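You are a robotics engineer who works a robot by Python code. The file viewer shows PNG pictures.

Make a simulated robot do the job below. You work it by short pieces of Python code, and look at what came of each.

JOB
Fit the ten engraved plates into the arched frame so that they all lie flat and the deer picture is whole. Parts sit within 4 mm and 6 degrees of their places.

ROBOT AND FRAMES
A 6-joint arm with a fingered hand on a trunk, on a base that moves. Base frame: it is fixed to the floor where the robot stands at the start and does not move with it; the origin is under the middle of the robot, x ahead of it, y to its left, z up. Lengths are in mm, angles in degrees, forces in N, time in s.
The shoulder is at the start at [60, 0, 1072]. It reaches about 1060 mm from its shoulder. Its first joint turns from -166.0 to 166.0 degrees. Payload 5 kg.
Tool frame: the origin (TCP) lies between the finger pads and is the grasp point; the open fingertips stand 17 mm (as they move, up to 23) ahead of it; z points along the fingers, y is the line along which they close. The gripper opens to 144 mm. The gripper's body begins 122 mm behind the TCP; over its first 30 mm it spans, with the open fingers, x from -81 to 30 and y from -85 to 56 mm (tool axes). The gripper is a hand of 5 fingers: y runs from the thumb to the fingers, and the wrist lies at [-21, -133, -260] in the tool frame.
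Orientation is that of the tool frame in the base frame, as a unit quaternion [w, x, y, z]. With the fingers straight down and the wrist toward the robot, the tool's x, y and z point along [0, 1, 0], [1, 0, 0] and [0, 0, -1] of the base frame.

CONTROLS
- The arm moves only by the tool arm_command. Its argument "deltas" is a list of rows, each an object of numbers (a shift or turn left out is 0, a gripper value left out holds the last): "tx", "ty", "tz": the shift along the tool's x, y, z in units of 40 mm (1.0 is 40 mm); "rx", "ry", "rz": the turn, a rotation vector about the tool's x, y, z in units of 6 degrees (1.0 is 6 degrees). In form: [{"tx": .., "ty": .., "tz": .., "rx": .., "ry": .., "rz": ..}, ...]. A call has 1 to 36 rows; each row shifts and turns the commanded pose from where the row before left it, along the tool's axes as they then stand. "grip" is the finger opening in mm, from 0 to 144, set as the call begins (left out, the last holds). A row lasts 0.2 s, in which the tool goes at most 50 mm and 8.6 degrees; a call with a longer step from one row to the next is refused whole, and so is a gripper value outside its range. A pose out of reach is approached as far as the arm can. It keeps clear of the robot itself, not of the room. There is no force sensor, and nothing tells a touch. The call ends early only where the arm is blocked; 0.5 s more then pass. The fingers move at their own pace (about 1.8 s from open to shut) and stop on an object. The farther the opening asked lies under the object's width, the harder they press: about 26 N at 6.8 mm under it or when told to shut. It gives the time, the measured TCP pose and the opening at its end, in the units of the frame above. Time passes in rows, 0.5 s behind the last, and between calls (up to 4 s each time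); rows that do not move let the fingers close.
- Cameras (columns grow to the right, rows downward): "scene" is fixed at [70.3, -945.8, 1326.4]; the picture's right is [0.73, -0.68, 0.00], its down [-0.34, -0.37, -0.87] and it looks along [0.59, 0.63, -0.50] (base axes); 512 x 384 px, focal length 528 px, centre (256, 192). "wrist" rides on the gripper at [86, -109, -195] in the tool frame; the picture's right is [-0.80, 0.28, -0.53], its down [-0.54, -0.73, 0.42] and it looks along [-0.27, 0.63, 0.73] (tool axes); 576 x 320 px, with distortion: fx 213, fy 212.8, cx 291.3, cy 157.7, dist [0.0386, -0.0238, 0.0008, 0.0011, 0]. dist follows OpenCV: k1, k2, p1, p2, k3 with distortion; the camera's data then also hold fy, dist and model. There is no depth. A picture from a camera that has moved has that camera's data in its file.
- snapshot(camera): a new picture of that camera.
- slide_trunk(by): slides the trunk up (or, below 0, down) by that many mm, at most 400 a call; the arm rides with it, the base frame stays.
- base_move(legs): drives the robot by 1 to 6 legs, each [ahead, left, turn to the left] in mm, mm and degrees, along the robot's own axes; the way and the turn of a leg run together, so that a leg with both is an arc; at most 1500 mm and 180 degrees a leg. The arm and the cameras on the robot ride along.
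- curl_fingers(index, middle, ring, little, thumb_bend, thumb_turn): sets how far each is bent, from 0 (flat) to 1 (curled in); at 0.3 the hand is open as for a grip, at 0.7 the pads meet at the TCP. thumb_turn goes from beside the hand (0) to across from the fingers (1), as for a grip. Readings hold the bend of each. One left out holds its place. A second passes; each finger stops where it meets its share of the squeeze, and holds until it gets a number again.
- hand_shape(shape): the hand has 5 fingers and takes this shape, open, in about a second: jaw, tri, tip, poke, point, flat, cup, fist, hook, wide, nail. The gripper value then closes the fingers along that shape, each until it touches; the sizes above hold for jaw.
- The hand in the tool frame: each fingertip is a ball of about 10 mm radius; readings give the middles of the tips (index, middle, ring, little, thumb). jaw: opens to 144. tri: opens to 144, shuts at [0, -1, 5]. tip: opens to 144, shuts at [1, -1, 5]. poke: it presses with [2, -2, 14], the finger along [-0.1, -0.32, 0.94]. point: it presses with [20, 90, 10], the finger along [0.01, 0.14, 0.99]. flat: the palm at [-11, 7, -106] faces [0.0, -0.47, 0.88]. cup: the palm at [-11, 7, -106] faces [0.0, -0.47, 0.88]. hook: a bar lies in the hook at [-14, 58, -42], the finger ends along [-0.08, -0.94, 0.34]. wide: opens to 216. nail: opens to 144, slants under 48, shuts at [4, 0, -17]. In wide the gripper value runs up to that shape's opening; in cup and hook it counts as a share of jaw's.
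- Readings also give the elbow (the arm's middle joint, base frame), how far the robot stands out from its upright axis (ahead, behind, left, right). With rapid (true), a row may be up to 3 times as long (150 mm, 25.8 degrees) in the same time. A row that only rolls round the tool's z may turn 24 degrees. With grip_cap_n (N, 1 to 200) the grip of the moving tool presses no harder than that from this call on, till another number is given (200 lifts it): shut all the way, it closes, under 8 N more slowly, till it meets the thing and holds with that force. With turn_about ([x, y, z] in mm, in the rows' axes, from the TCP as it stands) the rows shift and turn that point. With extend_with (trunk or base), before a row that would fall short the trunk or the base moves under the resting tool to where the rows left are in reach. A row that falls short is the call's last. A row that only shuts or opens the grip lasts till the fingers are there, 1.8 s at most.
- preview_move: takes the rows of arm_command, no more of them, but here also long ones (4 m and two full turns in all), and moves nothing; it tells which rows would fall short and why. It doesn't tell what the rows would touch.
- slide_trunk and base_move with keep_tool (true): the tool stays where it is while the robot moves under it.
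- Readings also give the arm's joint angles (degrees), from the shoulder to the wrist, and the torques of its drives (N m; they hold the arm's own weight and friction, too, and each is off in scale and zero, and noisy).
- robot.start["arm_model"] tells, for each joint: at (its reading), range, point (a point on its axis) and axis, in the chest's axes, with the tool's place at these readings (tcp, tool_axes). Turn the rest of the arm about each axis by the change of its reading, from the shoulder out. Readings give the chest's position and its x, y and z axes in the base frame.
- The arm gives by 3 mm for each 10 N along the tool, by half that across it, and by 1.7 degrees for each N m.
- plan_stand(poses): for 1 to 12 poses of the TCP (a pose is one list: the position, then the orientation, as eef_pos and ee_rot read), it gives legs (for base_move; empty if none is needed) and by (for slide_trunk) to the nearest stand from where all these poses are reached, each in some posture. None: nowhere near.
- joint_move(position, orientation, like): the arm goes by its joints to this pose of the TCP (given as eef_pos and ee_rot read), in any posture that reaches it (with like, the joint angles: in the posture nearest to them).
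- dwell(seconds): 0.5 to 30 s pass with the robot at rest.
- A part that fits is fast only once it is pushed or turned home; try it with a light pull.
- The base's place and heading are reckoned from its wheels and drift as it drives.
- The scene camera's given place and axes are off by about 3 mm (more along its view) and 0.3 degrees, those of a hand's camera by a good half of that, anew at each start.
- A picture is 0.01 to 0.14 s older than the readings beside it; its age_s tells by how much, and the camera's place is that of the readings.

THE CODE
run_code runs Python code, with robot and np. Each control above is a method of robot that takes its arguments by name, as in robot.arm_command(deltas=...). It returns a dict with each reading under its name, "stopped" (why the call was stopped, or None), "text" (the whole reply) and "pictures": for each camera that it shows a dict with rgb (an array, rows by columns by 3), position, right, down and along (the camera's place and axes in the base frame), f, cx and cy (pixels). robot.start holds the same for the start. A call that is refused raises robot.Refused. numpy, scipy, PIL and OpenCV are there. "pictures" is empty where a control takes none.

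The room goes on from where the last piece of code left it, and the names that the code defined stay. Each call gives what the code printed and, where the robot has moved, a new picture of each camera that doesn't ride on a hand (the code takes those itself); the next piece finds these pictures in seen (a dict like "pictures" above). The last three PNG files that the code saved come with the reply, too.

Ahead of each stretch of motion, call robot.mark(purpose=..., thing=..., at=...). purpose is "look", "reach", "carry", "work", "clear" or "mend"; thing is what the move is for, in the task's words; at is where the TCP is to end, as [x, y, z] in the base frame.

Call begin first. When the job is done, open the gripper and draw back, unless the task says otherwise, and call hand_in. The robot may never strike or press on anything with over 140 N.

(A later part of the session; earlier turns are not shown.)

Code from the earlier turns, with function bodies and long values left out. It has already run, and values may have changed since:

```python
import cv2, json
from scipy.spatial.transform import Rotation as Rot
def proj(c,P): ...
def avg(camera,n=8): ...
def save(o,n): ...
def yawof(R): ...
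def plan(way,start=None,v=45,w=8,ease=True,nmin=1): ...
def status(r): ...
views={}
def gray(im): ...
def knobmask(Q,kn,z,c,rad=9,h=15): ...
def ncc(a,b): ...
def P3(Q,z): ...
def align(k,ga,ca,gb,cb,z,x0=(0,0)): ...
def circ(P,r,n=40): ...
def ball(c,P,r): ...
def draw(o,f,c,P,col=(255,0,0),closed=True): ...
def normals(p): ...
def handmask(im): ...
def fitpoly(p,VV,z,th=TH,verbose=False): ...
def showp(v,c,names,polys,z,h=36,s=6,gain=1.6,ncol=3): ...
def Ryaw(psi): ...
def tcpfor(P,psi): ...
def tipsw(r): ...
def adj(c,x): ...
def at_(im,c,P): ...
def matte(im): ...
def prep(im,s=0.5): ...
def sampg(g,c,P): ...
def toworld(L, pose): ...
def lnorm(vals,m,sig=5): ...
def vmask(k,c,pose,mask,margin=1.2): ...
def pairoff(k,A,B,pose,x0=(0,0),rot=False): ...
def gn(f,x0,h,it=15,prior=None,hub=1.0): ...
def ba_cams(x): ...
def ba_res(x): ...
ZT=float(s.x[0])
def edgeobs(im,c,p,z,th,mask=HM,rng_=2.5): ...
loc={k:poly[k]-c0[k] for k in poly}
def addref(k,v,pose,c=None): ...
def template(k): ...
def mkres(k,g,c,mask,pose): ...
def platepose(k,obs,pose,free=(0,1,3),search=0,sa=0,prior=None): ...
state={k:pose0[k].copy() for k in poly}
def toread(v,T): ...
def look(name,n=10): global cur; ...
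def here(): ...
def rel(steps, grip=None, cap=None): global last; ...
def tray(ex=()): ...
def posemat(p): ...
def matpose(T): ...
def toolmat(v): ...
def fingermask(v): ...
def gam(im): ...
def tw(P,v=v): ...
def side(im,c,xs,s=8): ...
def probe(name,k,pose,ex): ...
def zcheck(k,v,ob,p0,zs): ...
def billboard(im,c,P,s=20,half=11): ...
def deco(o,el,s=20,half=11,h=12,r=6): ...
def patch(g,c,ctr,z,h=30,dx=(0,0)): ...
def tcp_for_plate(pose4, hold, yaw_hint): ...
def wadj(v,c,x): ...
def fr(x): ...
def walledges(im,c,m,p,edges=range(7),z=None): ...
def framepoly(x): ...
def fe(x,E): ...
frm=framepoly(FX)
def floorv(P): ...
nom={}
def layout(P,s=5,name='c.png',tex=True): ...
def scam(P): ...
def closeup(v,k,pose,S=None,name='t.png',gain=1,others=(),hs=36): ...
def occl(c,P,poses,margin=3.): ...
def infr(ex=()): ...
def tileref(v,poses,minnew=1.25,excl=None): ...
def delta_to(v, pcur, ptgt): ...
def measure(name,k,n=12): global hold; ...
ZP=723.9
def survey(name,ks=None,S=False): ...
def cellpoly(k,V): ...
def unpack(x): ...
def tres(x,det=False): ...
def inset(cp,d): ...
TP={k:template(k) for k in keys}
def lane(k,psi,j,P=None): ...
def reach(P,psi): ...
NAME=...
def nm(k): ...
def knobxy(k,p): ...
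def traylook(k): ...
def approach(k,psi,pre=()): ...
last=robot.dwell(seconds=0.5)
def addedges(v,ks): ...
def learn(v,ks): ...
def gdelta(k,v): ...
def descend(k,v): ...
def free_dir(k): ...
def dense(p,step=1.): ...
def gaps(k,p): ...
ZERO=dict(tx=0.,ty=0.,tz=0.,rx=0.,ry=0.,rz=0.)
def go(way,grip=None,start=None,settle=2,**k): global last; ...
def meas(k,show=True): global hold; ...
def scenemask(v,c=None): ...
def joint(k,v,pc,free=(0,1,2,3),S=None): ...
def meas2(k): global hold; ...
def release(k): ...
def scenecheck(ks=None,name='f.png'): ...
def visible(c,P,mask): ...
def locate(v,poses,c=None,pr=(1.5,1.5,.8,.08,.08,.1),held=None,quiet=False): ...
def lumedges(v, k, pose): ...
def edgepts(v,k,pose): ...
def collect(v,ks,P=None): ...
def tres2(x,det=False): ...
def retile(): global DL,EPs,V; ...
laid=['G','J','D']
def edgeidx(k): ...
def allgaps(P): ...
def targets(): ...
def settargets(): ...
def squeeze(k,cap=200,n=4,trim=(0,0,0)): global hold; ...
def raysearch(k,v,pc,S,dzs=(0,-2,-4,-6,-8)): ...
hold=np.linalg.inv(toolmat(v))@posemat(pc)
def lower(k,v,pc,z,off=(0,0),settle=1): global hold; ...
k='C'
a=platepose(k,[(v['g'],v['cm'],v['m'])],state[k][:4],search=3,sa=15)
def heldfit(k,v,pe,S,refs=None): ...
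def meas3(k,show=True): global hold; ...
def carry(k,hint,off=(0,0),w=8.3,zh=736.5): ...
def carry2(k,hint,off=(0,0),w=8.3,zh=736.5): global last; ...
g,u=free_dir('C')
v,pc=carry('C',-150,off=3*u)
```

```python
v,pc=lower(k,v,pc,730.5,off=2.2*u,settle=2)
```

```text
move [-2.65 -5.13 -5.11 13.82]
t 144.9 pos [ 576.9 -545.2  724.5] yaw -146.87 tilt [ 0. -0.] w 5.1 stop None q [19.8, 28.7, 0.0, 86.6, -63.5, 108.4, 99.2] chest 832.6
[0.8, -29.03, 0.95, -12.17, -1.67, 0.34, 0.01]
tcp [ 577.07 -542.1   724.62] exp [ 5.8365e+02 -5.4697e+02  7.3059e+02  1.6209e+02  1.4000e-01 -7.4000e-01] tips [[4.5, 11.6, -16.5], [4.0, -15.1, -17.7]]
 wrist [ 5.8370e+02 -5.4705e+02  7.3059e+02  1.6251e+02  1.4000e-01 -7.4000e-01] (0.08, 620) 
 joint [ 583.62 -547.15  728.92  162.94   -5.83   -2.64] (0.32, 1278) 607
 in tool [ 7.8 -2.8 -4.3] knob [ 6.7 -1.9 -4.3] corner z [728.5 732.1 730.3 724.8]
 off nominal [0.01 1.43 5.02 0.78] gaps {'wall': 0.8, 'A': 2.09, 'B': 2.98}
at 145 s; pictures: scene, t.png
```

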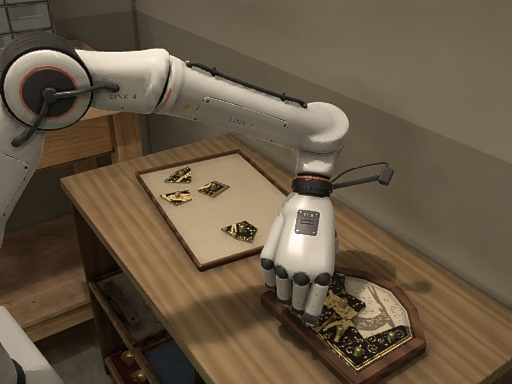

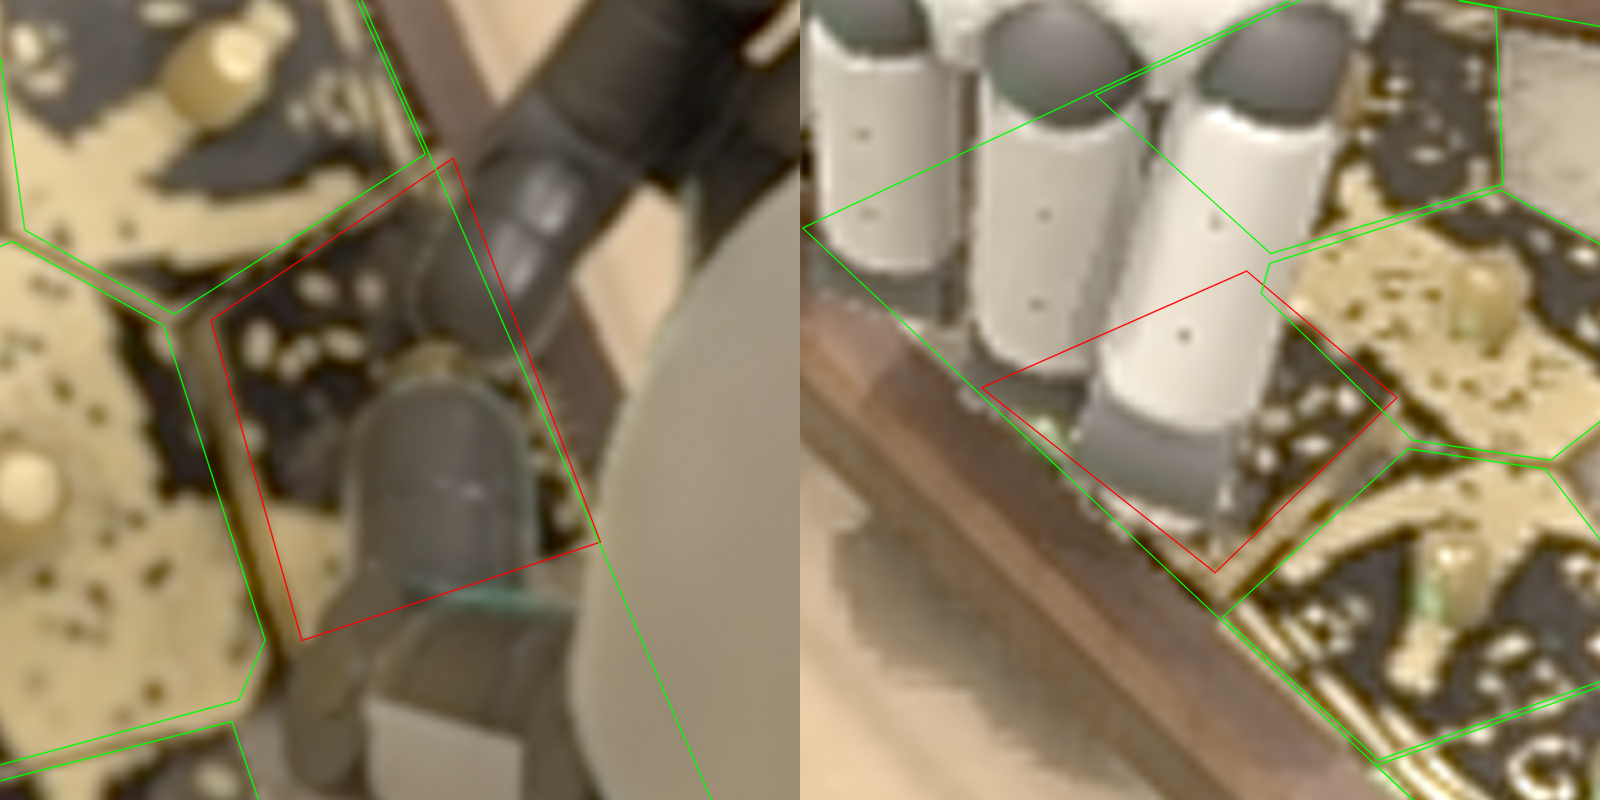

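```python
_sm=scenemask
def scenemask(v,c=None):
    m=_sm(v,c);c=c or scam(v['pm']);ti=v['tips'][0]
    U=np.vstack([proj(c,ball(c,v['pm']+v['Rm']@np.array(P,float),14)) for P in [ti+[0,18,-8],ti+[0,40,-45],ti+[2,48,-70]]]);cv2.fillConvexPoly(m,cv2.convexHull(np.round(U).astype(np.int32)),1)
    return m
def heldfit(k,v,pe,S,refs=None):
    sm=scenemask(v);c=scam(pe);n=(TP[k][0]&vmask(k,c,pe,sm,1.8)).sum();ob=[(v['g'],v['cm'],v['m']),(prep(S,0.3),c,sm)]
    w0=platepose(k,ob[:1],pe)
    if n<400: print(' wrist only',np.round(w0[0],2),w0[1:],n);return w0
    res=[]
    for dz in (0,-3,-6):
        p=w0[0].copy();C=v['cm']['C'];p[:3]+=(p[:3]-C)/(p[2]-C[2])*dz
        a=platepose(k,ob,p,free=(0,1,2,3));res.append(platepose(k,ob,a[0],free=(0,1,2,3,4,5)))
    b=min(res,key=lambda r:r[1]);print(' wrist',np.round(w0[0],2),w0[1:],'\n joint',np.round(b[0],2),b[1:],n)
    return b if b[1]<0.3 else w0
pc=np.array([583.70,-547.05,730.59,162.51,0.14,-0.74]);print(gaps(k,pc))
tg=nom[k].copy();tg[:2]+=[0.5,1.2];print(gaps(k,tg))
v,pc=lower(k,v,pc,724.4,off=(0.5,1.2),settle=2)
```

```text
{'wall': 0.95, 'A': 1.96, 'B': 3.24}
{'wall': 1.57, 'A': 1.35, 'B': 2.81}
move [ 0.43 -0.29 -6.19 -0.36]
t 146.2 pos [ 577.6 -545.4  718.8] yaw -147.49 tilt [ 0. -0.] w 5.1 stop None q [19.9, 29.3, 0.0, 86.4, -63.2, 108.2, 99.8] chest 832.6
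[0.26, -29.61, 1.12, -12.36, -1.78, 0.26, 0.05]
tcp [ 577.7  -542.58  719.12] exp [ 5.8429e+02 -5.4758e+02  7.2509e+02  1.6202e+02  8.0000e-02 -6.7000e-01] tips [[4.5, 11.6, -16.5], [4.0, -15.1, -17.7]]
 wrist [ 5.8434e+02 -5.4756e+02  7.2509e+02  1.6193e+02  8.0000e-02 -6.7000e-01] (0.08, 614) 
 joint [ 584.27 -547.64  724.64  162.2    -1.2    -1.3 ] (0.17, 1173) 537
 in tool [ 7.8 -2.8 -5.5] knob [ 6.7 -2.  -5.5] corner z [725.  725.6 724.5 723.5]
 off nominal [0.66 0.94 0.74 0.04] gaps {'wall': 1.77, 'A': 1.15, 'B': 2.57}
at 146 s; pictures: scene, t.png
```

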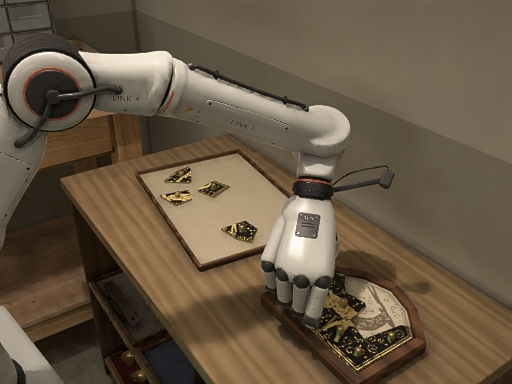

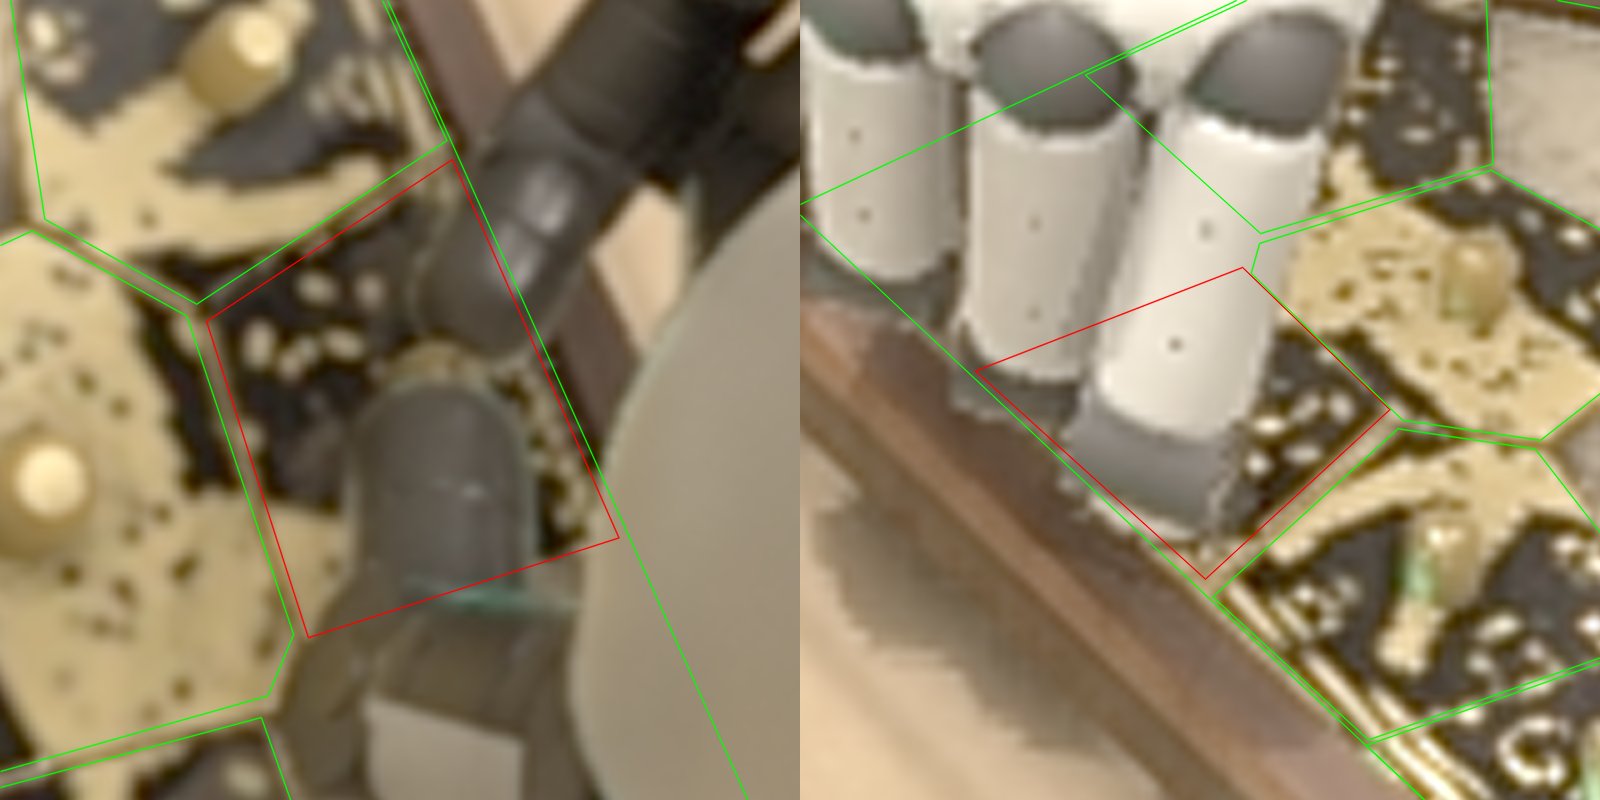

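```python
v,pc=lower(k,v,pc,723.8,off=(0,-0.4),settle=2)
```

```text
move [-0.66 -1.33 -0.84 -0.04]
t 147.1 pos [ 576.5 -546.5  717.7] yaw -147.49 tilt [-0.1   0.06] w 5.3 stop None q [20.1, 29.3, 0.0, 86.5, -63.2, 107.9, 99.8] chest 832.6
[0.16, -29.43, 1.04, -12.18, -1.82, 0.21, 0.09]
tcp [ 576.45 -544.45  718.54] exp [ 583.02 -549.51  724.06  162.17   -1.22   -1.32] tips [[4.5, 11.6, -16.5], [4.0, -15.1, -17.7]]
 wrist [ 583.18 -549.47  724.06  161.6    -1.22   -1.32] (0.07, 615) 
 joint [ 5.8287e+02 -5.4957e+02  7.2400e+02  1.6261e+02 -1.4700e+00 -5.6000e-01] (0.21, 1168) 545
 in tool [ 7.8 -2.7 -5.5] knob [ 6.7 -1.8 -5.5] corner z [723.9 724.8 724.4 723. ]
 off nominal [-0.74 -0.99  0.1   0.46] gaps {'wall': 0.49, 'A': 2.24, 'B': 0.74}
at 147 s; pictures: scene, t.png
```

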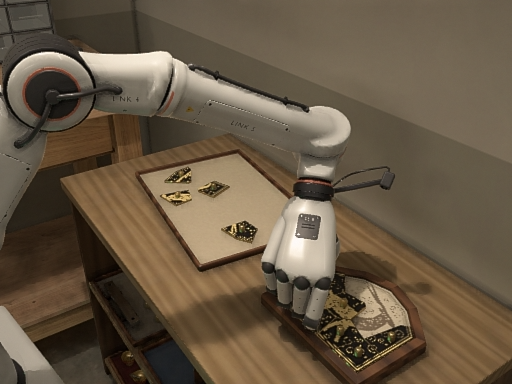

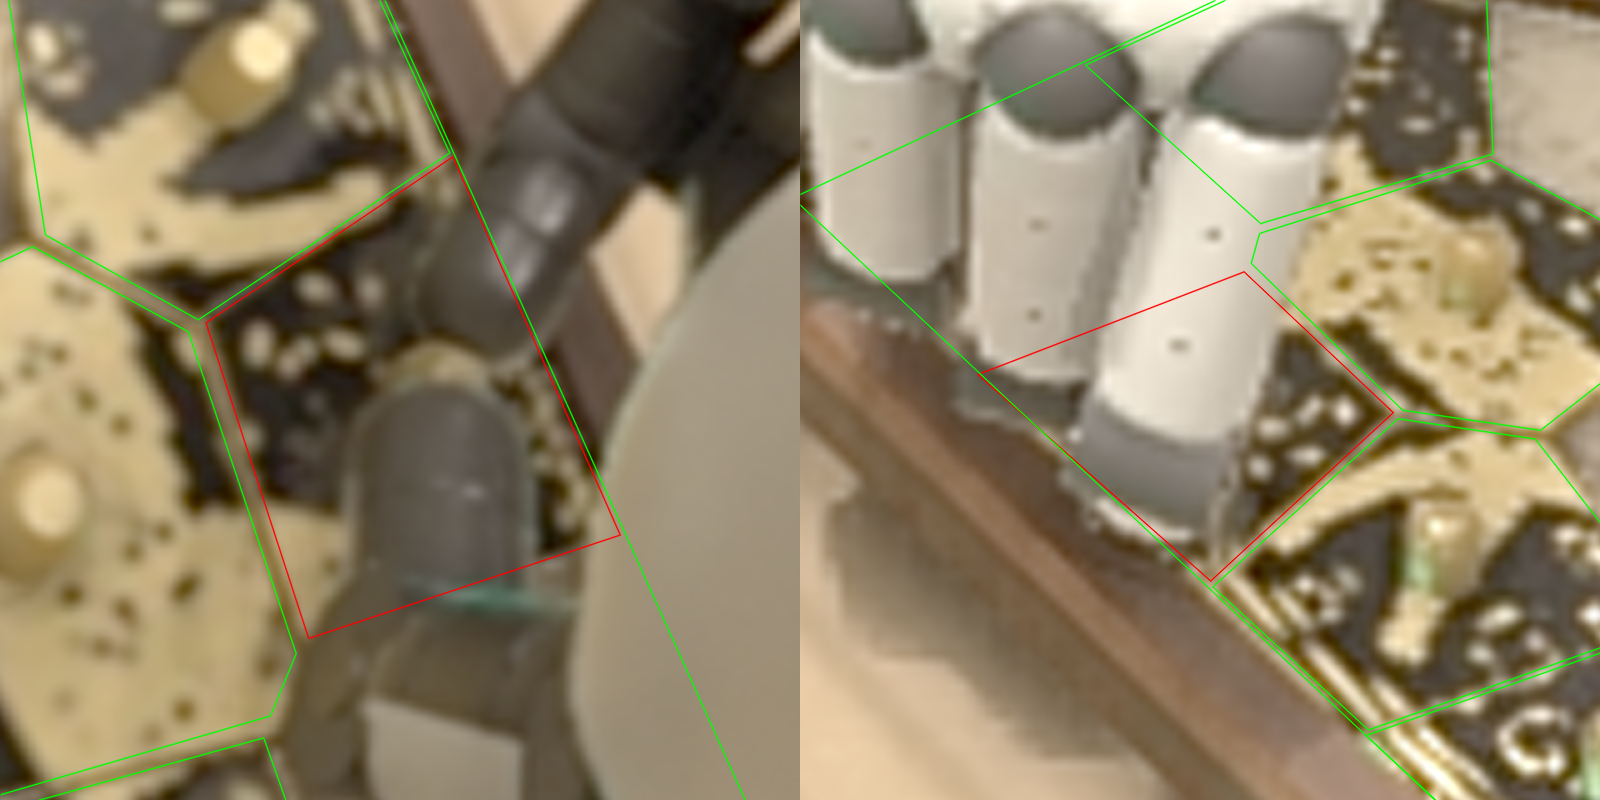

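```python
v=release('C');laid.append('C');closeup(v,'C',state['C'],others=[P3(frm,ZP)]+[toworld(loc[j],p) for j,p in infr('C').items()],gain=1.3)
settargets()
for k2 in 'FHEI':
    print(k2,np.round(nom[k2],1),[(ps,round(min(lane(k2,ps,j) for j in laid),0)) for ps in range(-160,70,10)])
```

```text
t 149.4 pos [ 577.  -541.2  743.9] yaw -147.49 tilt [ 0. -0.] w 20.7 stop None q [19.5, 27.5, 0.0, 85.4, -64.9, 111.8, 96.9] chest 832.6
locate [-0.87  2.96  0.65  0.03  0.01 -0.13] A:0.08 B:0.07 D:0.22 G:0.11 J:0.09 f8:0.11 r9:0.51 f10:0.11 f12:0.44 r13:0.25 f14:0.17 f16:0.07 f18:0.36
C [ 582.92 -549.3   723.9   162.28] (0.08, 1251) off nominal [-0.68 -0.72  0.    0.13]
targets {'E': [-0.2, -0.3, 0.1], 'F': [0.3, -0.3, 0.1], 'H': [0.2, -0.8, 0.0], 'I': [-0.1, -0.2, 0.1]}
min gaps {'AH': 1.2, 'AD': 1.3, 'BG': 0.8, 'BC': 1.0, 'DH': 1.2, 'EH': 1.2, 'Bw2': 1.2, 'Cw2': 0.9, 'Dw0': 0.4, 'Ew2': 1.2, 'Gw2': 0.5, 'Hw1': 1.2, 'Jw1': 1.3, 'Jw2': 1.3}
F [ 597.4 -498.1  723.9  159.2] [(-160, np.float64(15.0)), (-150, np.float64(20.0)), (-140, np.float64(16.0)), (-130, np.float64(13.0)), (-120, np.float64(13.0)), (-110, np.float64(14.0)), (-100, np.float64(14.0)), (-90, np.float64(13.0)), (-80, np.float64(13.0)), (-70, np.float64(16.0)), (-60, np.float64(21.0)), (-50, np.float64(26.0)), (-40, np.float64(23.0)), (-30, np.float64(22.0)), (-20, np.float64(23.0)), (-10, np.float64(24.0)), (0, np.float64(23.0)), (10, np.float64(22.0)), (20, np.float64(24.0)), (30, np.float64(20.0)), (40, np.float64(13.0)), (50, np.float64(5.0)), (60, np.float64(-4.0))]
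H [ 696.4 -557.6  723.9 -172.9] [(-160, np.float64(20.0)), (-150, np.float64(21.0)), (-140, np.float64(23.0)), (-130, np.float64(27.0)), (-120, np.float64(32.0)), (-110, np.float64(35.0)), (-100, np.float64(29.0)), (-90, np.float64(21.0)), (-80, np.float64(13.0)), (-70, np.float64(6.0)), (-60, np.float64(5.0)), (-50, np.float64(5.0)), (-40, np.float64(4.0)), (-30, np.float64(7.0)), (-20, np.float64(9.0)), (-10, np.float64(3.0)), (0, np.float64(4.0)), (10, np.float64(4.0)), (20, np.float64(3.0)), (30, np.float64(9.0)), (40, np.float64(17.0)), (50, np.float64(25.0)), (60, np.float64(32.0))]
E [ 688.3 -617.2  723.9 -138. ] [(-160, np.float64(33.0)), (-150, np.float64(35.0)), (-140, np.float64(35.0)), (-130, np.float64(34.0)), (-120, np.float64(33.0)), (-110, np.float64(35.0)), (-100, np.float64(38.0)), (-90, np.float64(35.0)), (-80, np.float64(27.0)), (-70, np.float64(21.0)), (-60, np.float64(18.0)), (-50, np.float64(19.0)), (-40, np.float64(18.0)), (-30, np.float64(18.0)), (-20, np.float64(22.0)), (-10, np.float64(29.0)), (0, np.float64(28.0)), (10, np.float64(21.0)), (20, np.float64(16.0)), (30, np.float64(17.0)), (40, np.float64(17.0)), (50, np.float64(16.0)), (60, np.float64(19.0))]
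I [ 637.5 -618.6  723.9 -175.7] [(-160, np.float64(20.0)), (-150, np.float64(16.0)), (-140, np.float64(10.0)), (-130, np.float64(6.0)), (-120, np.float64(3.0)), (-110, np.float64(3.0)), (-100, np.float64(-1.0)), (-90, np.float64(-0.0)), (-80, np.float64(-1.0)), (-70, np.float64(2.0)), (-60, np.float64(10.0)), (-50, np.float64(12.0)), (-40, np.float64(4.0)), (-30, np.float64(3.0)), (-20, np.float64(4.0)), (-10, np.float64(2.0)), (0, np.float64(6.0)), (10, np.float64(14.0)), (20, np.float64(19.0)), (30, np.float64(16.0)), (40, np.float64(10.0)), (50, np.float64(4.0)), (60, np.float64(-3.0))]
at 149 s; pictures: scene, t.png
```

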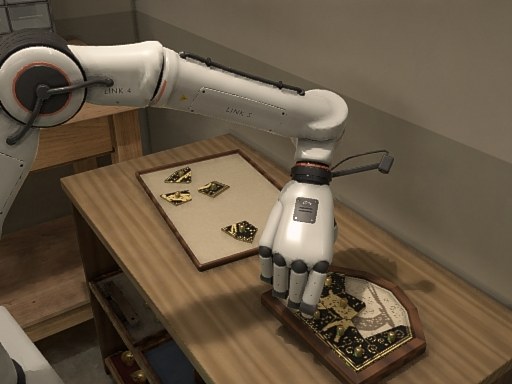

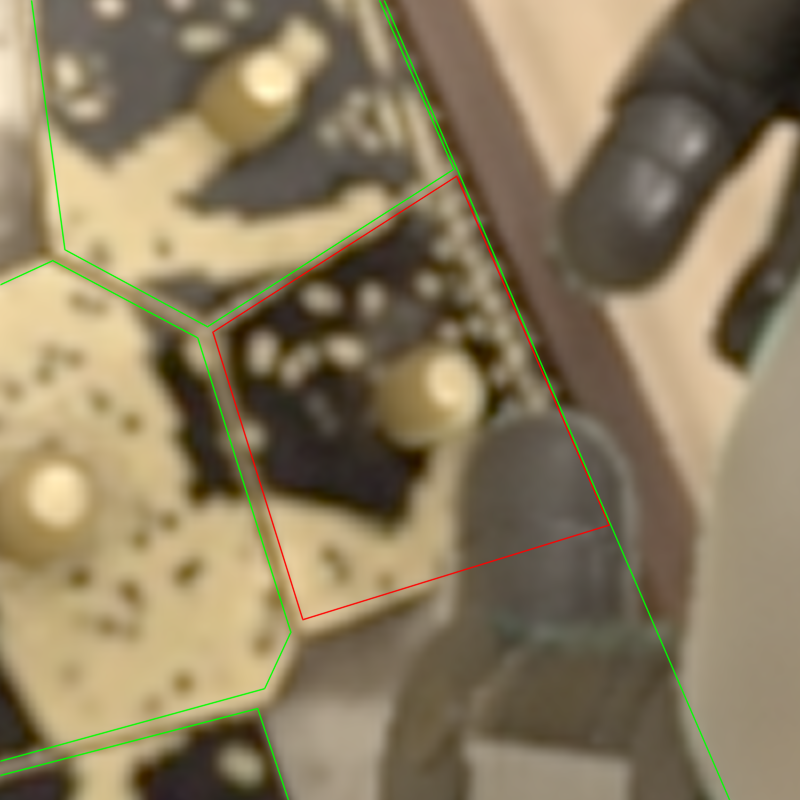

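```python
p,R=here();y0=yawof(R);print(y0,free_dir('F'))
for psi in (-125,-120,-115,-110):
    T=(741,-90,705,psi)
    way=[(p[0]+15,p[1]+40,754,y0+3),(730,-120,744,psi),T,(741,-90,742,psi+3),(720,-140,755,psi+20),(610,-465,755,psi+148),(597,-498,748,psi+159),(597,-498,717,psi+159)]
    rows=plan(way,start=(p,R),w=8.4)
    t1=robot.preview_move(deltas=plan(way[:3],start=(p,R)))['text'].split('\n')[0]
    # long rows for the whole way
    W=[(*p,y0)]+way;rr=[];Rc=R;pc_=p
    for q in way:
        Rn=Ryaw(q[3]);rr.append(dict(zip(['tx','ty','tz','rx','ry','rz'],map(float,np.r_[Rc.T@(np.array(q[:3])-pc_)/40,np.degrees(Rot.from_matrix(Rc.T@Rn).as_rotvec())/6]))));Rc=Rn;pc_=np.array(q[:3])
    print(psi,t1,'|',robot.preview_move(deltas=rr)['text'][:300].split('\n')[0])
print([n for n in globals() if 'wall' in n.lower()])
```

```text
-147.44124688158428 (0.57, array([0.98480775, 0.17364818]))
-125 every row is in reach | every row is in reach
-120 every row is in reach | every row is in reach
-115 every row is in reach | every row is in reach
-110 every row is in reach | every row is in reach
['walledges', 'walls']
at 149 s; pictures: scene
```

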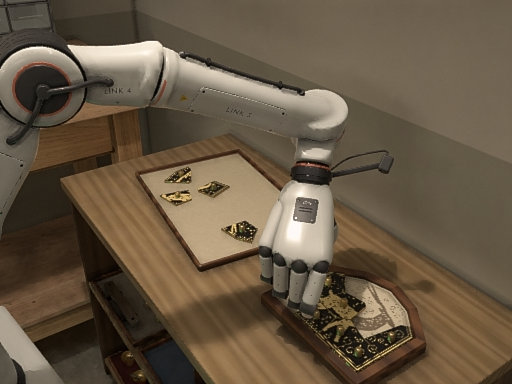

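```python
k='F';GP=np.array([5.2,-1.5,0.])
v=approach('F',-125)
o=scenecheck()
```

```text
every row is in reach
t 153.2 pos [735.9 -86.9 730.1] yaw -124.91 tilt [-0.22  0.07] w 20.4 stop None q [-23.1, 57.9, 0.0, 37.1, -88.3, 156.8, 76.3] chest 832.0
locate [ 0.13  0.73  0.16  0.01 -0.01 -0.01] H:1.53
tcp [734.51 -85.75 728.41] plate [ 7.4399e+02 -9.2930e+01  7.1172e+02  4.7000e-01] (0.08, 1519) moved [ 2.76 -3.17  0.    0.47] knob in tool [11.5  -0.21 16.63]
 scene A off nominal [0.4  0.03 0.78] 0.08 vs state [0.01 0.04 0.05]
 scene B off nominal [-0.09 -0.36  0.59] 0.06 vs state [-0.06 -0.06  0.06]
 scene C off nominal [-0.63 -0.91  0.14] 0.11 vs state [-0.18 -0.04 -0.22]
 scene D off nominal [ 1.19 -0.34 -0.35] 0.27 vs state [-0.01  0.03 -0.04]
 scene G off nominal [-0.62  0.56  0.08] 0.28 vs state [-0.09 -0.18 -0.3 ]
 scene J off nominal [-0.   -0.04 -0.02] 0.17 vs state [ 0.   -0.01  0.03]
at 153 s; pictures: scene, t.png, f.png
```

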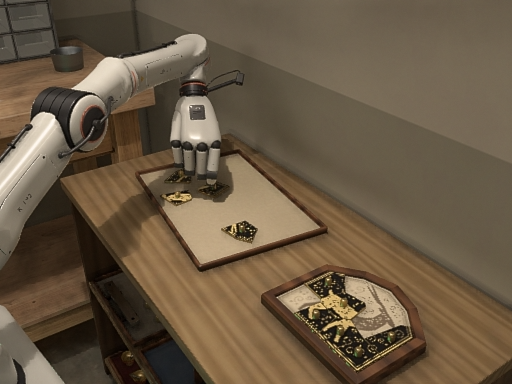

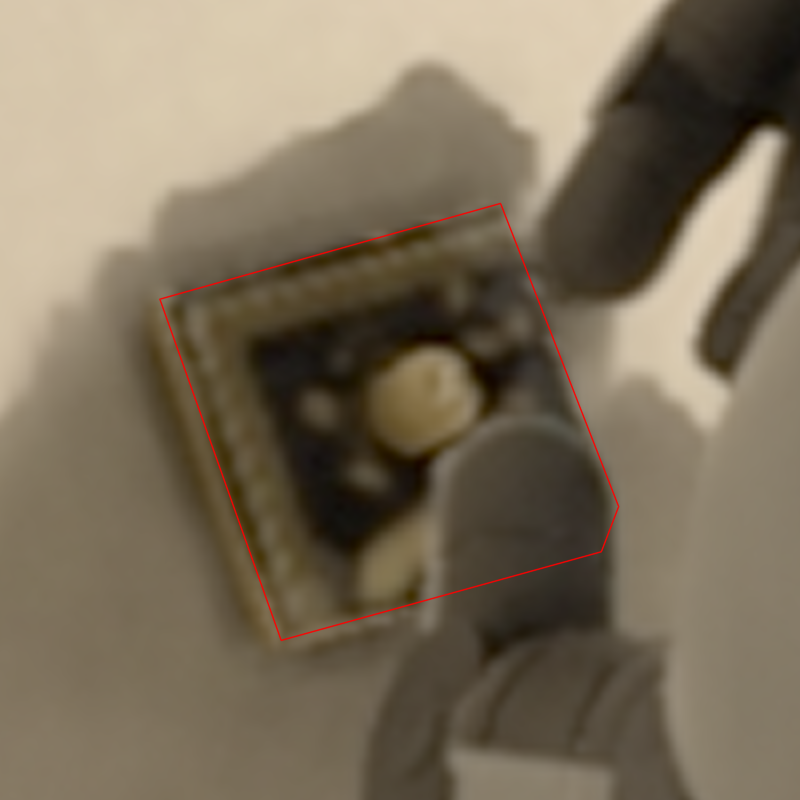

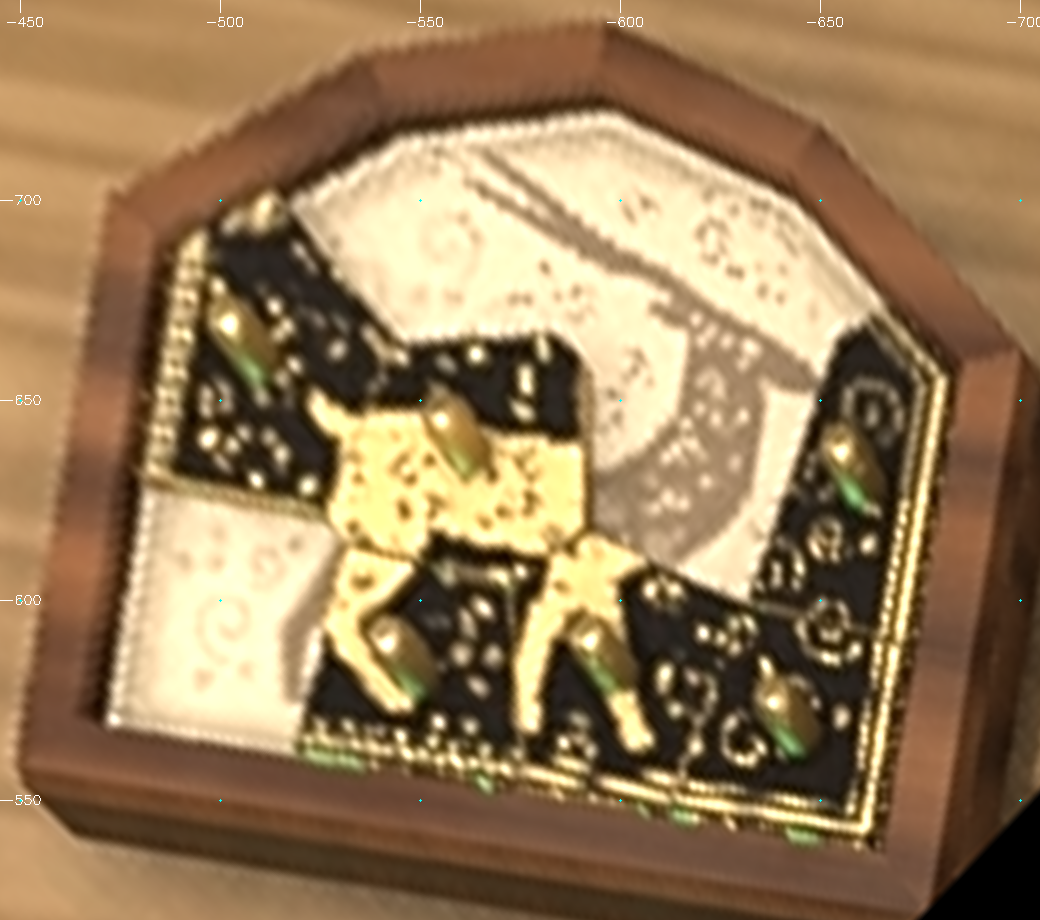

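```python
for j in o: state[j]=0.5*(state[j][:4]+o[j])
settargets()
F0=np.array([741.23,-89.75,ZT,0.])
S,_,_=avg('scene',10);vv=dict(v);vv['pm']=v['pm']+[-2.7,3.1,0]
cs=scam(F0);sm=scenemask(vv)
for j,p0 in (('F',F0),('H',state['H']),('I',state['I']),('E',state['E'])):
    try: print(j,platepose(j,[(prep(S,0.3),cs,sm)],p0[:4]))
    except Exception as e: print(j,e)
def shifted(v,d):
    v2=dict(v);c=dict(v['c']);c['C']=c['C']+np.array(d);v2['c']=c;v2['p']=v['p']+np.array(d);return v2
for refs in ({'F':F0},{'F':F0,'H':state['H']}):
    v2=shifted(v,(-2.7,3.1,0));x=locate(v2,refs,pr=(3,3,1.5,.1,.1,.3));print(v2['pm'],'knob in tool',np.round(v2['Rm'].T@(np.r_[knobxy(k,F0),ZT]-v2['pm']),2))
save(gam(v['im']),'w.png')
```

```text
targets {'E': [-0.2, -0.3, 0.1], 'F': [0.3, -0.3, 0.0], 'H': [0.2, -0.8, 0.0], 'I': [-0.1, -0.2, 0.1]}
min gaps {'AH': 1.1, 'AD': 1.2, 'BG': 0.8, 'BC': 1.0, 'DH': 1.2, 'EH': 1.2, 'Bw2': 1.2, 'Cw2': 0.8, 'Dw0': 0.4, 'Ew2': 1.2, 'Gw2': 0.6, 'Hw1': 1.2, 'Jw1': 1.3, 'Jw2': 1.3}
F (array([ 7.42316152e+02, -8.99713293e+01,  7.11721578e+02, -3.73909786e-01]), 0.27, 1805)
H (array([ 6.71077726e+02, -2.67522434e+02,  7.11721578e+02, -8.36304753e-02]), 0.24, 2291)
I (array([ 6.57628586e+02, -6.42035559e+01,  7.11721578e+02,  2.97635081e-01]), 0.23, 1873)
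E (array([7.24262501e+02, 1.34658065e+01, 7.11721578e+02, 4.08118089e-01]), 0.6, 2221)
locate [ 0.1   0.82  0.18 -0.    0.   -0.12] F:0.08
[731.77616298 -82.55848249 728.43455329] knob in tool [11.49 -0.21 16.66]
locate [ 0.    0.79 -0.03 -0.   -0.   -0.16] F:0.08 H:0.16
[731.67693907 -82.59725364 728.22492377] knob in tool [11.55 -0.31 16.45]
at 153 s; pictures: w.png
```

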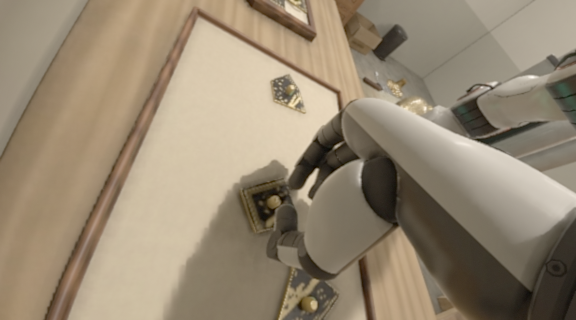

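```python
SH=np.array([-2.7,3.9,0.])
_look=look
def look(name,n=10):
    global cur
    v=shifted(_look(name,n),SH);views[name]=cur=v;return v
state['F']=F0.copy()
def traylook(k,selfref=False):
    v=look(nm(k));v['m']=fingermask(v);oth=tray(k)
    if selfref: oth[k]=state[k]
    locate(v,oth,pr=(2,2,1.2,.08,.08,.15))
    ob=[(v['g'],v['cm'],v['m'])];a=platepose(k,ob,state[k][:4]);rk=v['Rm'].T@(np.r_[knobxy(k,a[0]),ZT]-v['pm'])
    print('tcp',np.round(v['pm'],2),'plate',np.round(a[0],2),a[1:],'moved',np.round(a[0]-state[k][:4],2),'knob in tool',np.round(rk,2));state[k]=a[0];return v
def descend(k,v,selfref=True):
    d=gdelta(k,v);h=d[2];print('move',np.round(d,2))
    rel([(d[0]*.6,d[1]*.6,h*.2),(d[0]*.4,d[1]*.4,h*.34),(0,0,h*.26),(0,0,h*.14),(0,0,h*.06),(0,0,0),(0,0,0)]);print(last['joint torques'])
    v=traylook(k,selfref);print('left',np.round(gdelta(k,v),2));closeup(v,k,state[k]);return v
v=traylook(k,True);v=descend(k,v)
```

```text
locate [ 0.08  0.1   0.18  0.02 -0.01 -0.14] E:0.04 H:0.16 F:0.08
tcp [731.75 -82.48 728.44] plate [ 7.4119e+02 -8.9670e+01  7.1172e+02  3.4000e-01] (0.08, 1519) moved [-0.04  0.08  0.    0.34] knob in tool [11.48 -0.19 16.66]
move [  4.31  -4.64 -23.09]
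t 154.9 pos [741.1 -92.7 707.3] yaw -124.91 tilt [-0.22  0.07] w 20.4 stop None q [-22.5, 58.9, 0.0, 38.4, -82.6, 150.2, 82.2] chest 832.0
[-0.89, -36.33, 1.01, -11.96, -1.18, -0.21, 0.05]
locate [-1.8   0.58 -0.3   0.    0.   -0.18] E:0.05 H:0.17 F:0.10
tcp [736.93 -88.42 706.05] plate [ 7.4126e+02 -8.9410e+01  7.1172e+02 -4.5000e-01] (0.1, 820) moved [ 0.07  0.26  0.   -0.79] knob in tool [ 3.63 -2.32 -5.69]
left [-0.79  1.56 -0.7 ]
at 155 s; pictures: scene, t.png
```

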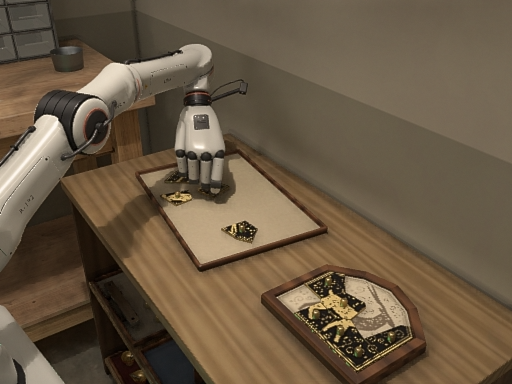

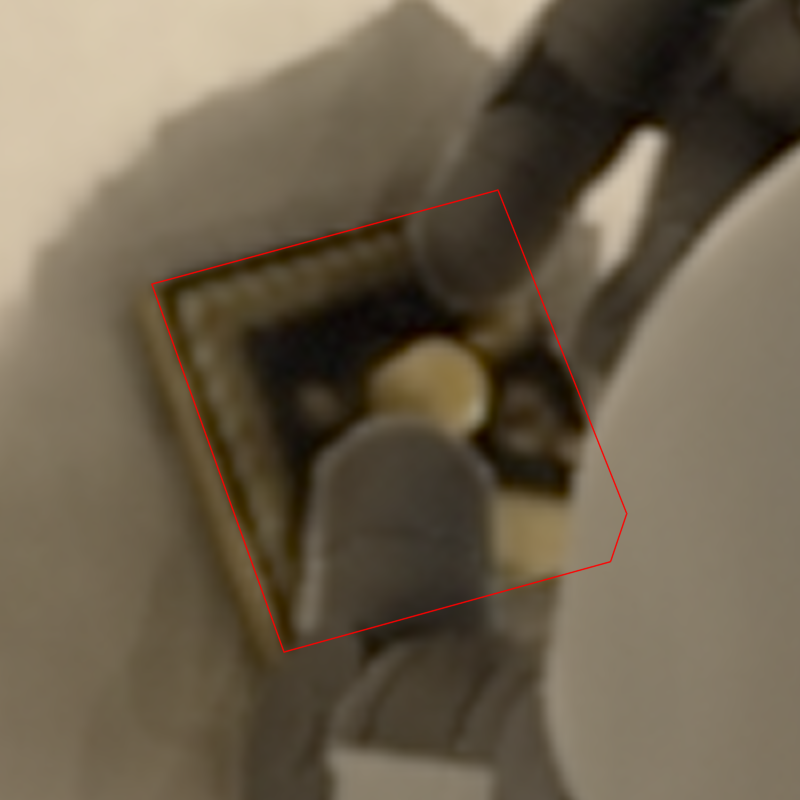

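```python
SH=np.array([-3.6,4.2,0.])
d=gdelta(k,v);rel([(d[0]*.9,d[1]*.9,-0.4),(0,0,0),(0,0,0)]);v=traylook(k,True);d=gdelta(k,v);print(d)
kx=(v['Rm'].T@(np.r_[knobxy(k,state[k]),ZT]-v['pm']))
if 4.5<kx[0]<6.2 and abs(kx[1]+1.5)<1.3: v=squeeze(k,cap=200,n=4,trim=(0,0,min(0,d[2])))
else: closeup(v,k,state[k])
```

```text
t 155.6 pos [740.2 -90.4 706.3] yaw -124.91 tilt [-0.22  0.07] w 20.6 stop None q [-22.6, 58.8, 0.0, 38.7, -82.4, 150.0, 82.5] chest 832.0
locate [-0.03 -0.91  0.61 -0.    0.   -0.13] E:0.05 H:0.18 F:0.09
tcp [736.34 -87.8  705.63] plate [ 7.4123e+02 -8.9350e+01  7.1172e+02 -3.0000e-01] (0.09, 817) moved [-0.03  0.06  0.    0.15] knob in tool [ 4.41 -2.18 -6.11]
[-0.22902199  1.00076672 -0.29018398]
at 156 s; pictures: scene, t.png
```

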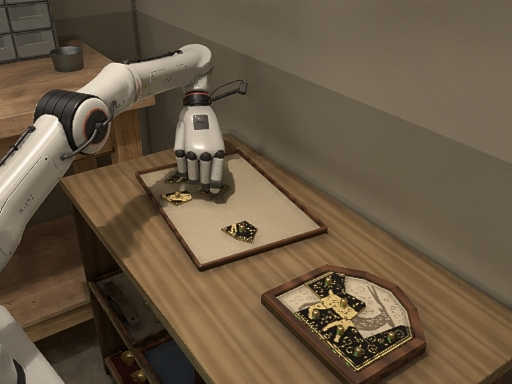

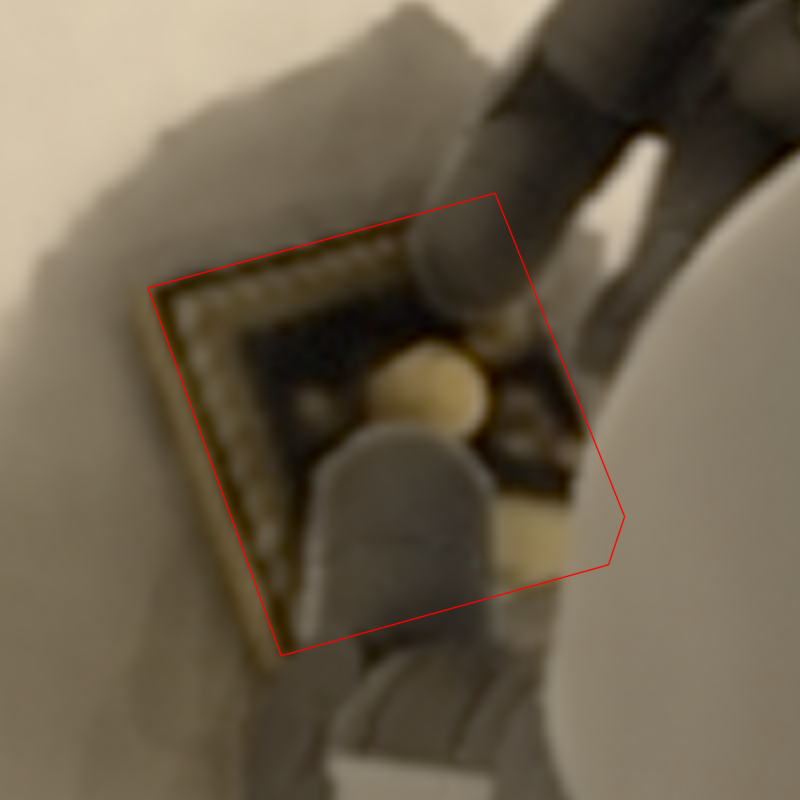

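```python
rel([(-0.35,1.0,-0.1),(0,0,0)]);v=traylook(k,True);d=gdelta(k,v);print(d)
kx=(v['Rm'].T@(np.r_[knobxy(k,state[k]),ZT]-v['pm']))
if 4.6<kx[0]<6.4 and abs(kx[1]+1.5)<1.3: v=squeeze(k,cap=200,n=4,trim=(0,0,min(0,d[2])))
else: closeup(v,k,state[k])
```

```text
t 156.1 pos [739.2 -91.4 705.7] yaw -124.91 tilt [-0.22  0.07] w 20.4 stop None q [-22.6, 58.7, 0.0, 38.9, -82.2, 149.8, 82.8] chest 832.0
locate [-0.36 -0.09  0.12 -0.02  0.01 -0.08] E:0.05 H:0.17 F:0.11
tcp [735.83 -87.25 705.44] plate [ 7.4123e+02 -8.9330e+01  7.1172e+02 -3.5000e-01] (0.12, 844) moved [-0.    0.02  0.   -0.05] knob in tool [ 5.13 -2.04 -6.3 ]
[ 0.27799433  0.46878697 -0.09793826]
t 157.6 pos [738.5 -90.4 705.7] yaw -124.91 tilt [-0.22  0.07] w 5.9 stop None q [-22.7, 58.6, 0.0, 39.1, -82.0, 149.7, 83.1] chest 832.0
[0.2, -36.09, 0.72, -11.37, -1.28, -0.22, -0.05] [[10.5, 10.4, -16.4], [3.7, -15.3, -17.8]]
locate [ 0.67  0.46  0.4  -0.01  0.   -0.  ] H:0.17
tcp [734.53 -85.88 705.15] plate [743.44 -88.9  711.72  13.94] (0.14, 681) moved [ 2.22  0.43  0.   14.29] knob in tool [ 8.41 -3.15 -6.61]
at 158 s; pictures: scene, t.png
```

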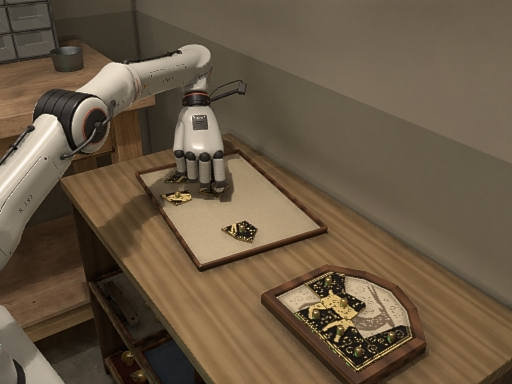

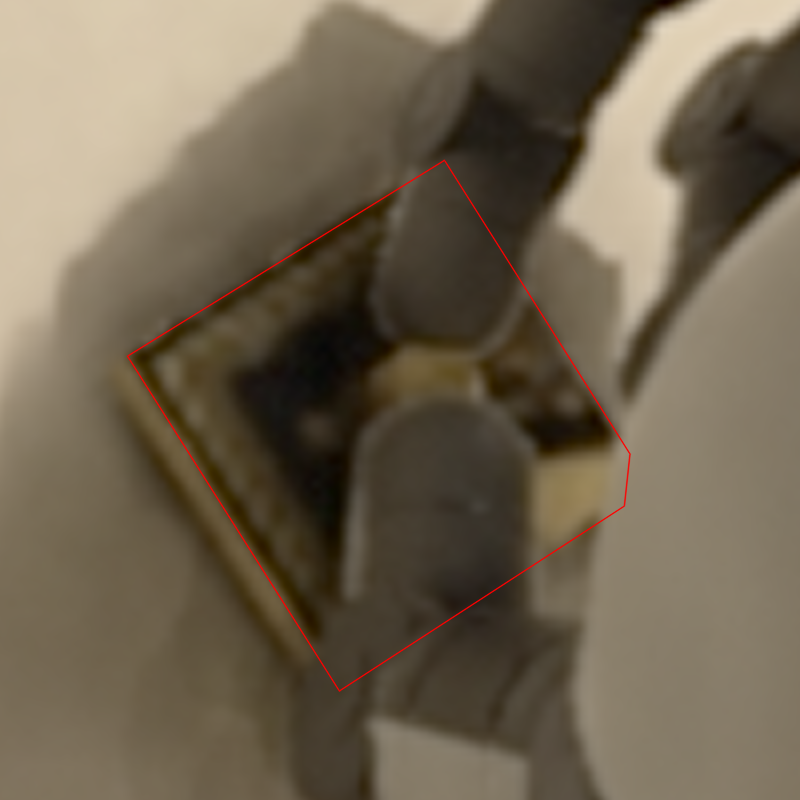

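```python
_c2=carry2
def carry2(*a,**kw):
    global SH
    SH=np.zeros(3);return _c2(*a,**kw)
v,pc=carry('F',25,off=(0,0))
```

```text
t 158.7 pos [741.1 -88.7 724.2] yaw -124.80 tilt [-0.22  0.07] w 5.3 stop None q [-22.7, 58.7, 0.0, 36.3, -88.0, 156.2, 76.4] chest 832.0
tcp [735.11 -85.32 723.37] exp [ 7.4402e+02 -8.8340e+01  7.2995e+02  1.3980e+01  2.0000e-02 -9.0000e-02] tips [[5.2, 10.9, -15.5], [1.7, -15.8, -18.3]]
 wrist [ 7.4210e+02 -8.7840e+01  7.2995e+02  5.5300e+00  2.0000e-02 -9.0000e-02] (0.11, 807) 
 joint [ 7.4280e+02 -8.7820e+01  7.3017e+02  6.0100e+00  3.7000e-01 -1.9700e+00] (0.31, 1685) 889
 in tool [ 7.1 -1.9 -6.6] knob [ 6.6 -2.5 -6.6] corner z [729.9 729.9 729.9 730.  730. ]
every row is in reach 23 [ 602.9 -503.1  728.9   28.8]
t 164.6 pos [ 599.9 -501.4  732.4] yaw 28.50 tilt [ 0.08 -0.31] w 4.6 stop None q [41.5, 14.2, 0.0, 106.2, 26.7, 63.6, -112.3] chest 832.1
tcp [ 603.27 -503.51  732.77] exp [ 5.9814e+02 -4.9811e+02  7.3933e+02  1.5897e+02 -1.9000e-01  4.0000e-02] tips [[5.2, 10.9, -15.5], [3.1, -14.5, -18.2]]
 wrist [ 5.9720e+02 -4.9729e+02  7.3933e+02  1.5254e+02 -1.9000e-01  4.0000e-02] (0.03, 821) 
 joint [ 597.79 -497.13  737.53  152.96    0.98    1.68] (0.07, 1736) 853
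 in tool [ 8.2 -1.8 -4.8] knob [ 7.7 -2.4 -4.8] corner z [736.8 736.4 736.6 738.3 738.7]
 off nominal [ 0.43  0.93 13.63 -6.28] gaps {'wall': -2.75, 'A': 1.62, 'C': 0.82, 'D': -0.06}
at 165 s; pictures: scene, t.png
```

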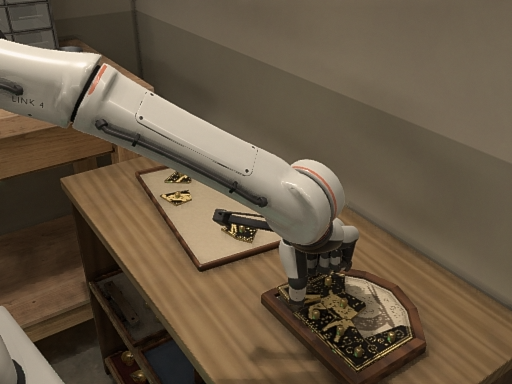

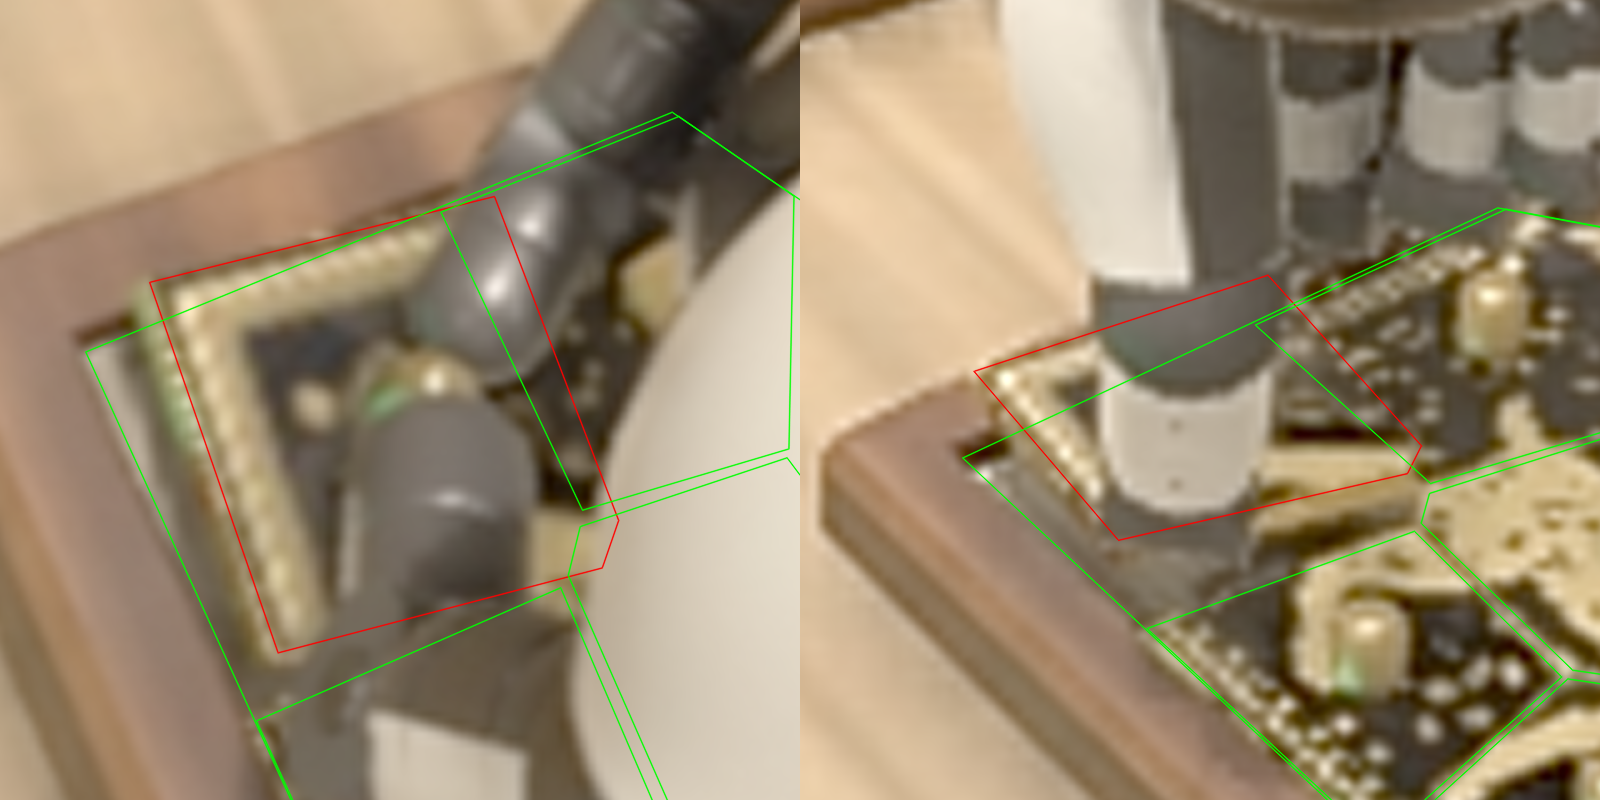

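```python
v,pc=lower(k,v,pc,730.5,off=(0,0),settle=2)
g=gaps(k,pc)
if min(g.values())>0.8 and v['res']<0.2: v,pc=lower(k,v,pc,724.2,off=(0,0),settle=2)
```

```text
move [ 0.24 -0.29 -7.03  6.28]
t 166.1 pos [ 600.9 -501.5  724.3] yaw 34.56 tilt [ 0.3  -0.16] w 4.6 stop None q [41.9, 16.7, 0.0, 104.1, 25.3, 67.9, -119.0] chest 832.1
[-0.02, -26.57, 0.91, -13.56, 1.96, 1.02, 0.03]
tcp [ 602.84 -502.58  725.34] exp [ 596.71 -496.83  730.11  159.08    0.98    1.64] tips [[5.2, 10.9, -15.5], [3.1, -14.5, -18.2]]
 wrist [ 596.78 -496.86  730.11  159.08    0.98    1.64] (0.03, 833) 
 joint [ 597.47 -496.86  729.23  159.03    1.64    0.88] (0.12, 1770) 929
 in tool [ 7.7 -1.2 -3.9] knob [ 7.3 -1.8 -3.9] corner z [729.3 728.  728.  729.3 730.5]
 off nominal [ 0.1   1.2   5.33 -0.21] gaps {'wall': 0.08, 'A': 2.44, 'C': 3.52, 'D': 2.65}
at 166 s; pictures: scene, t.png
```

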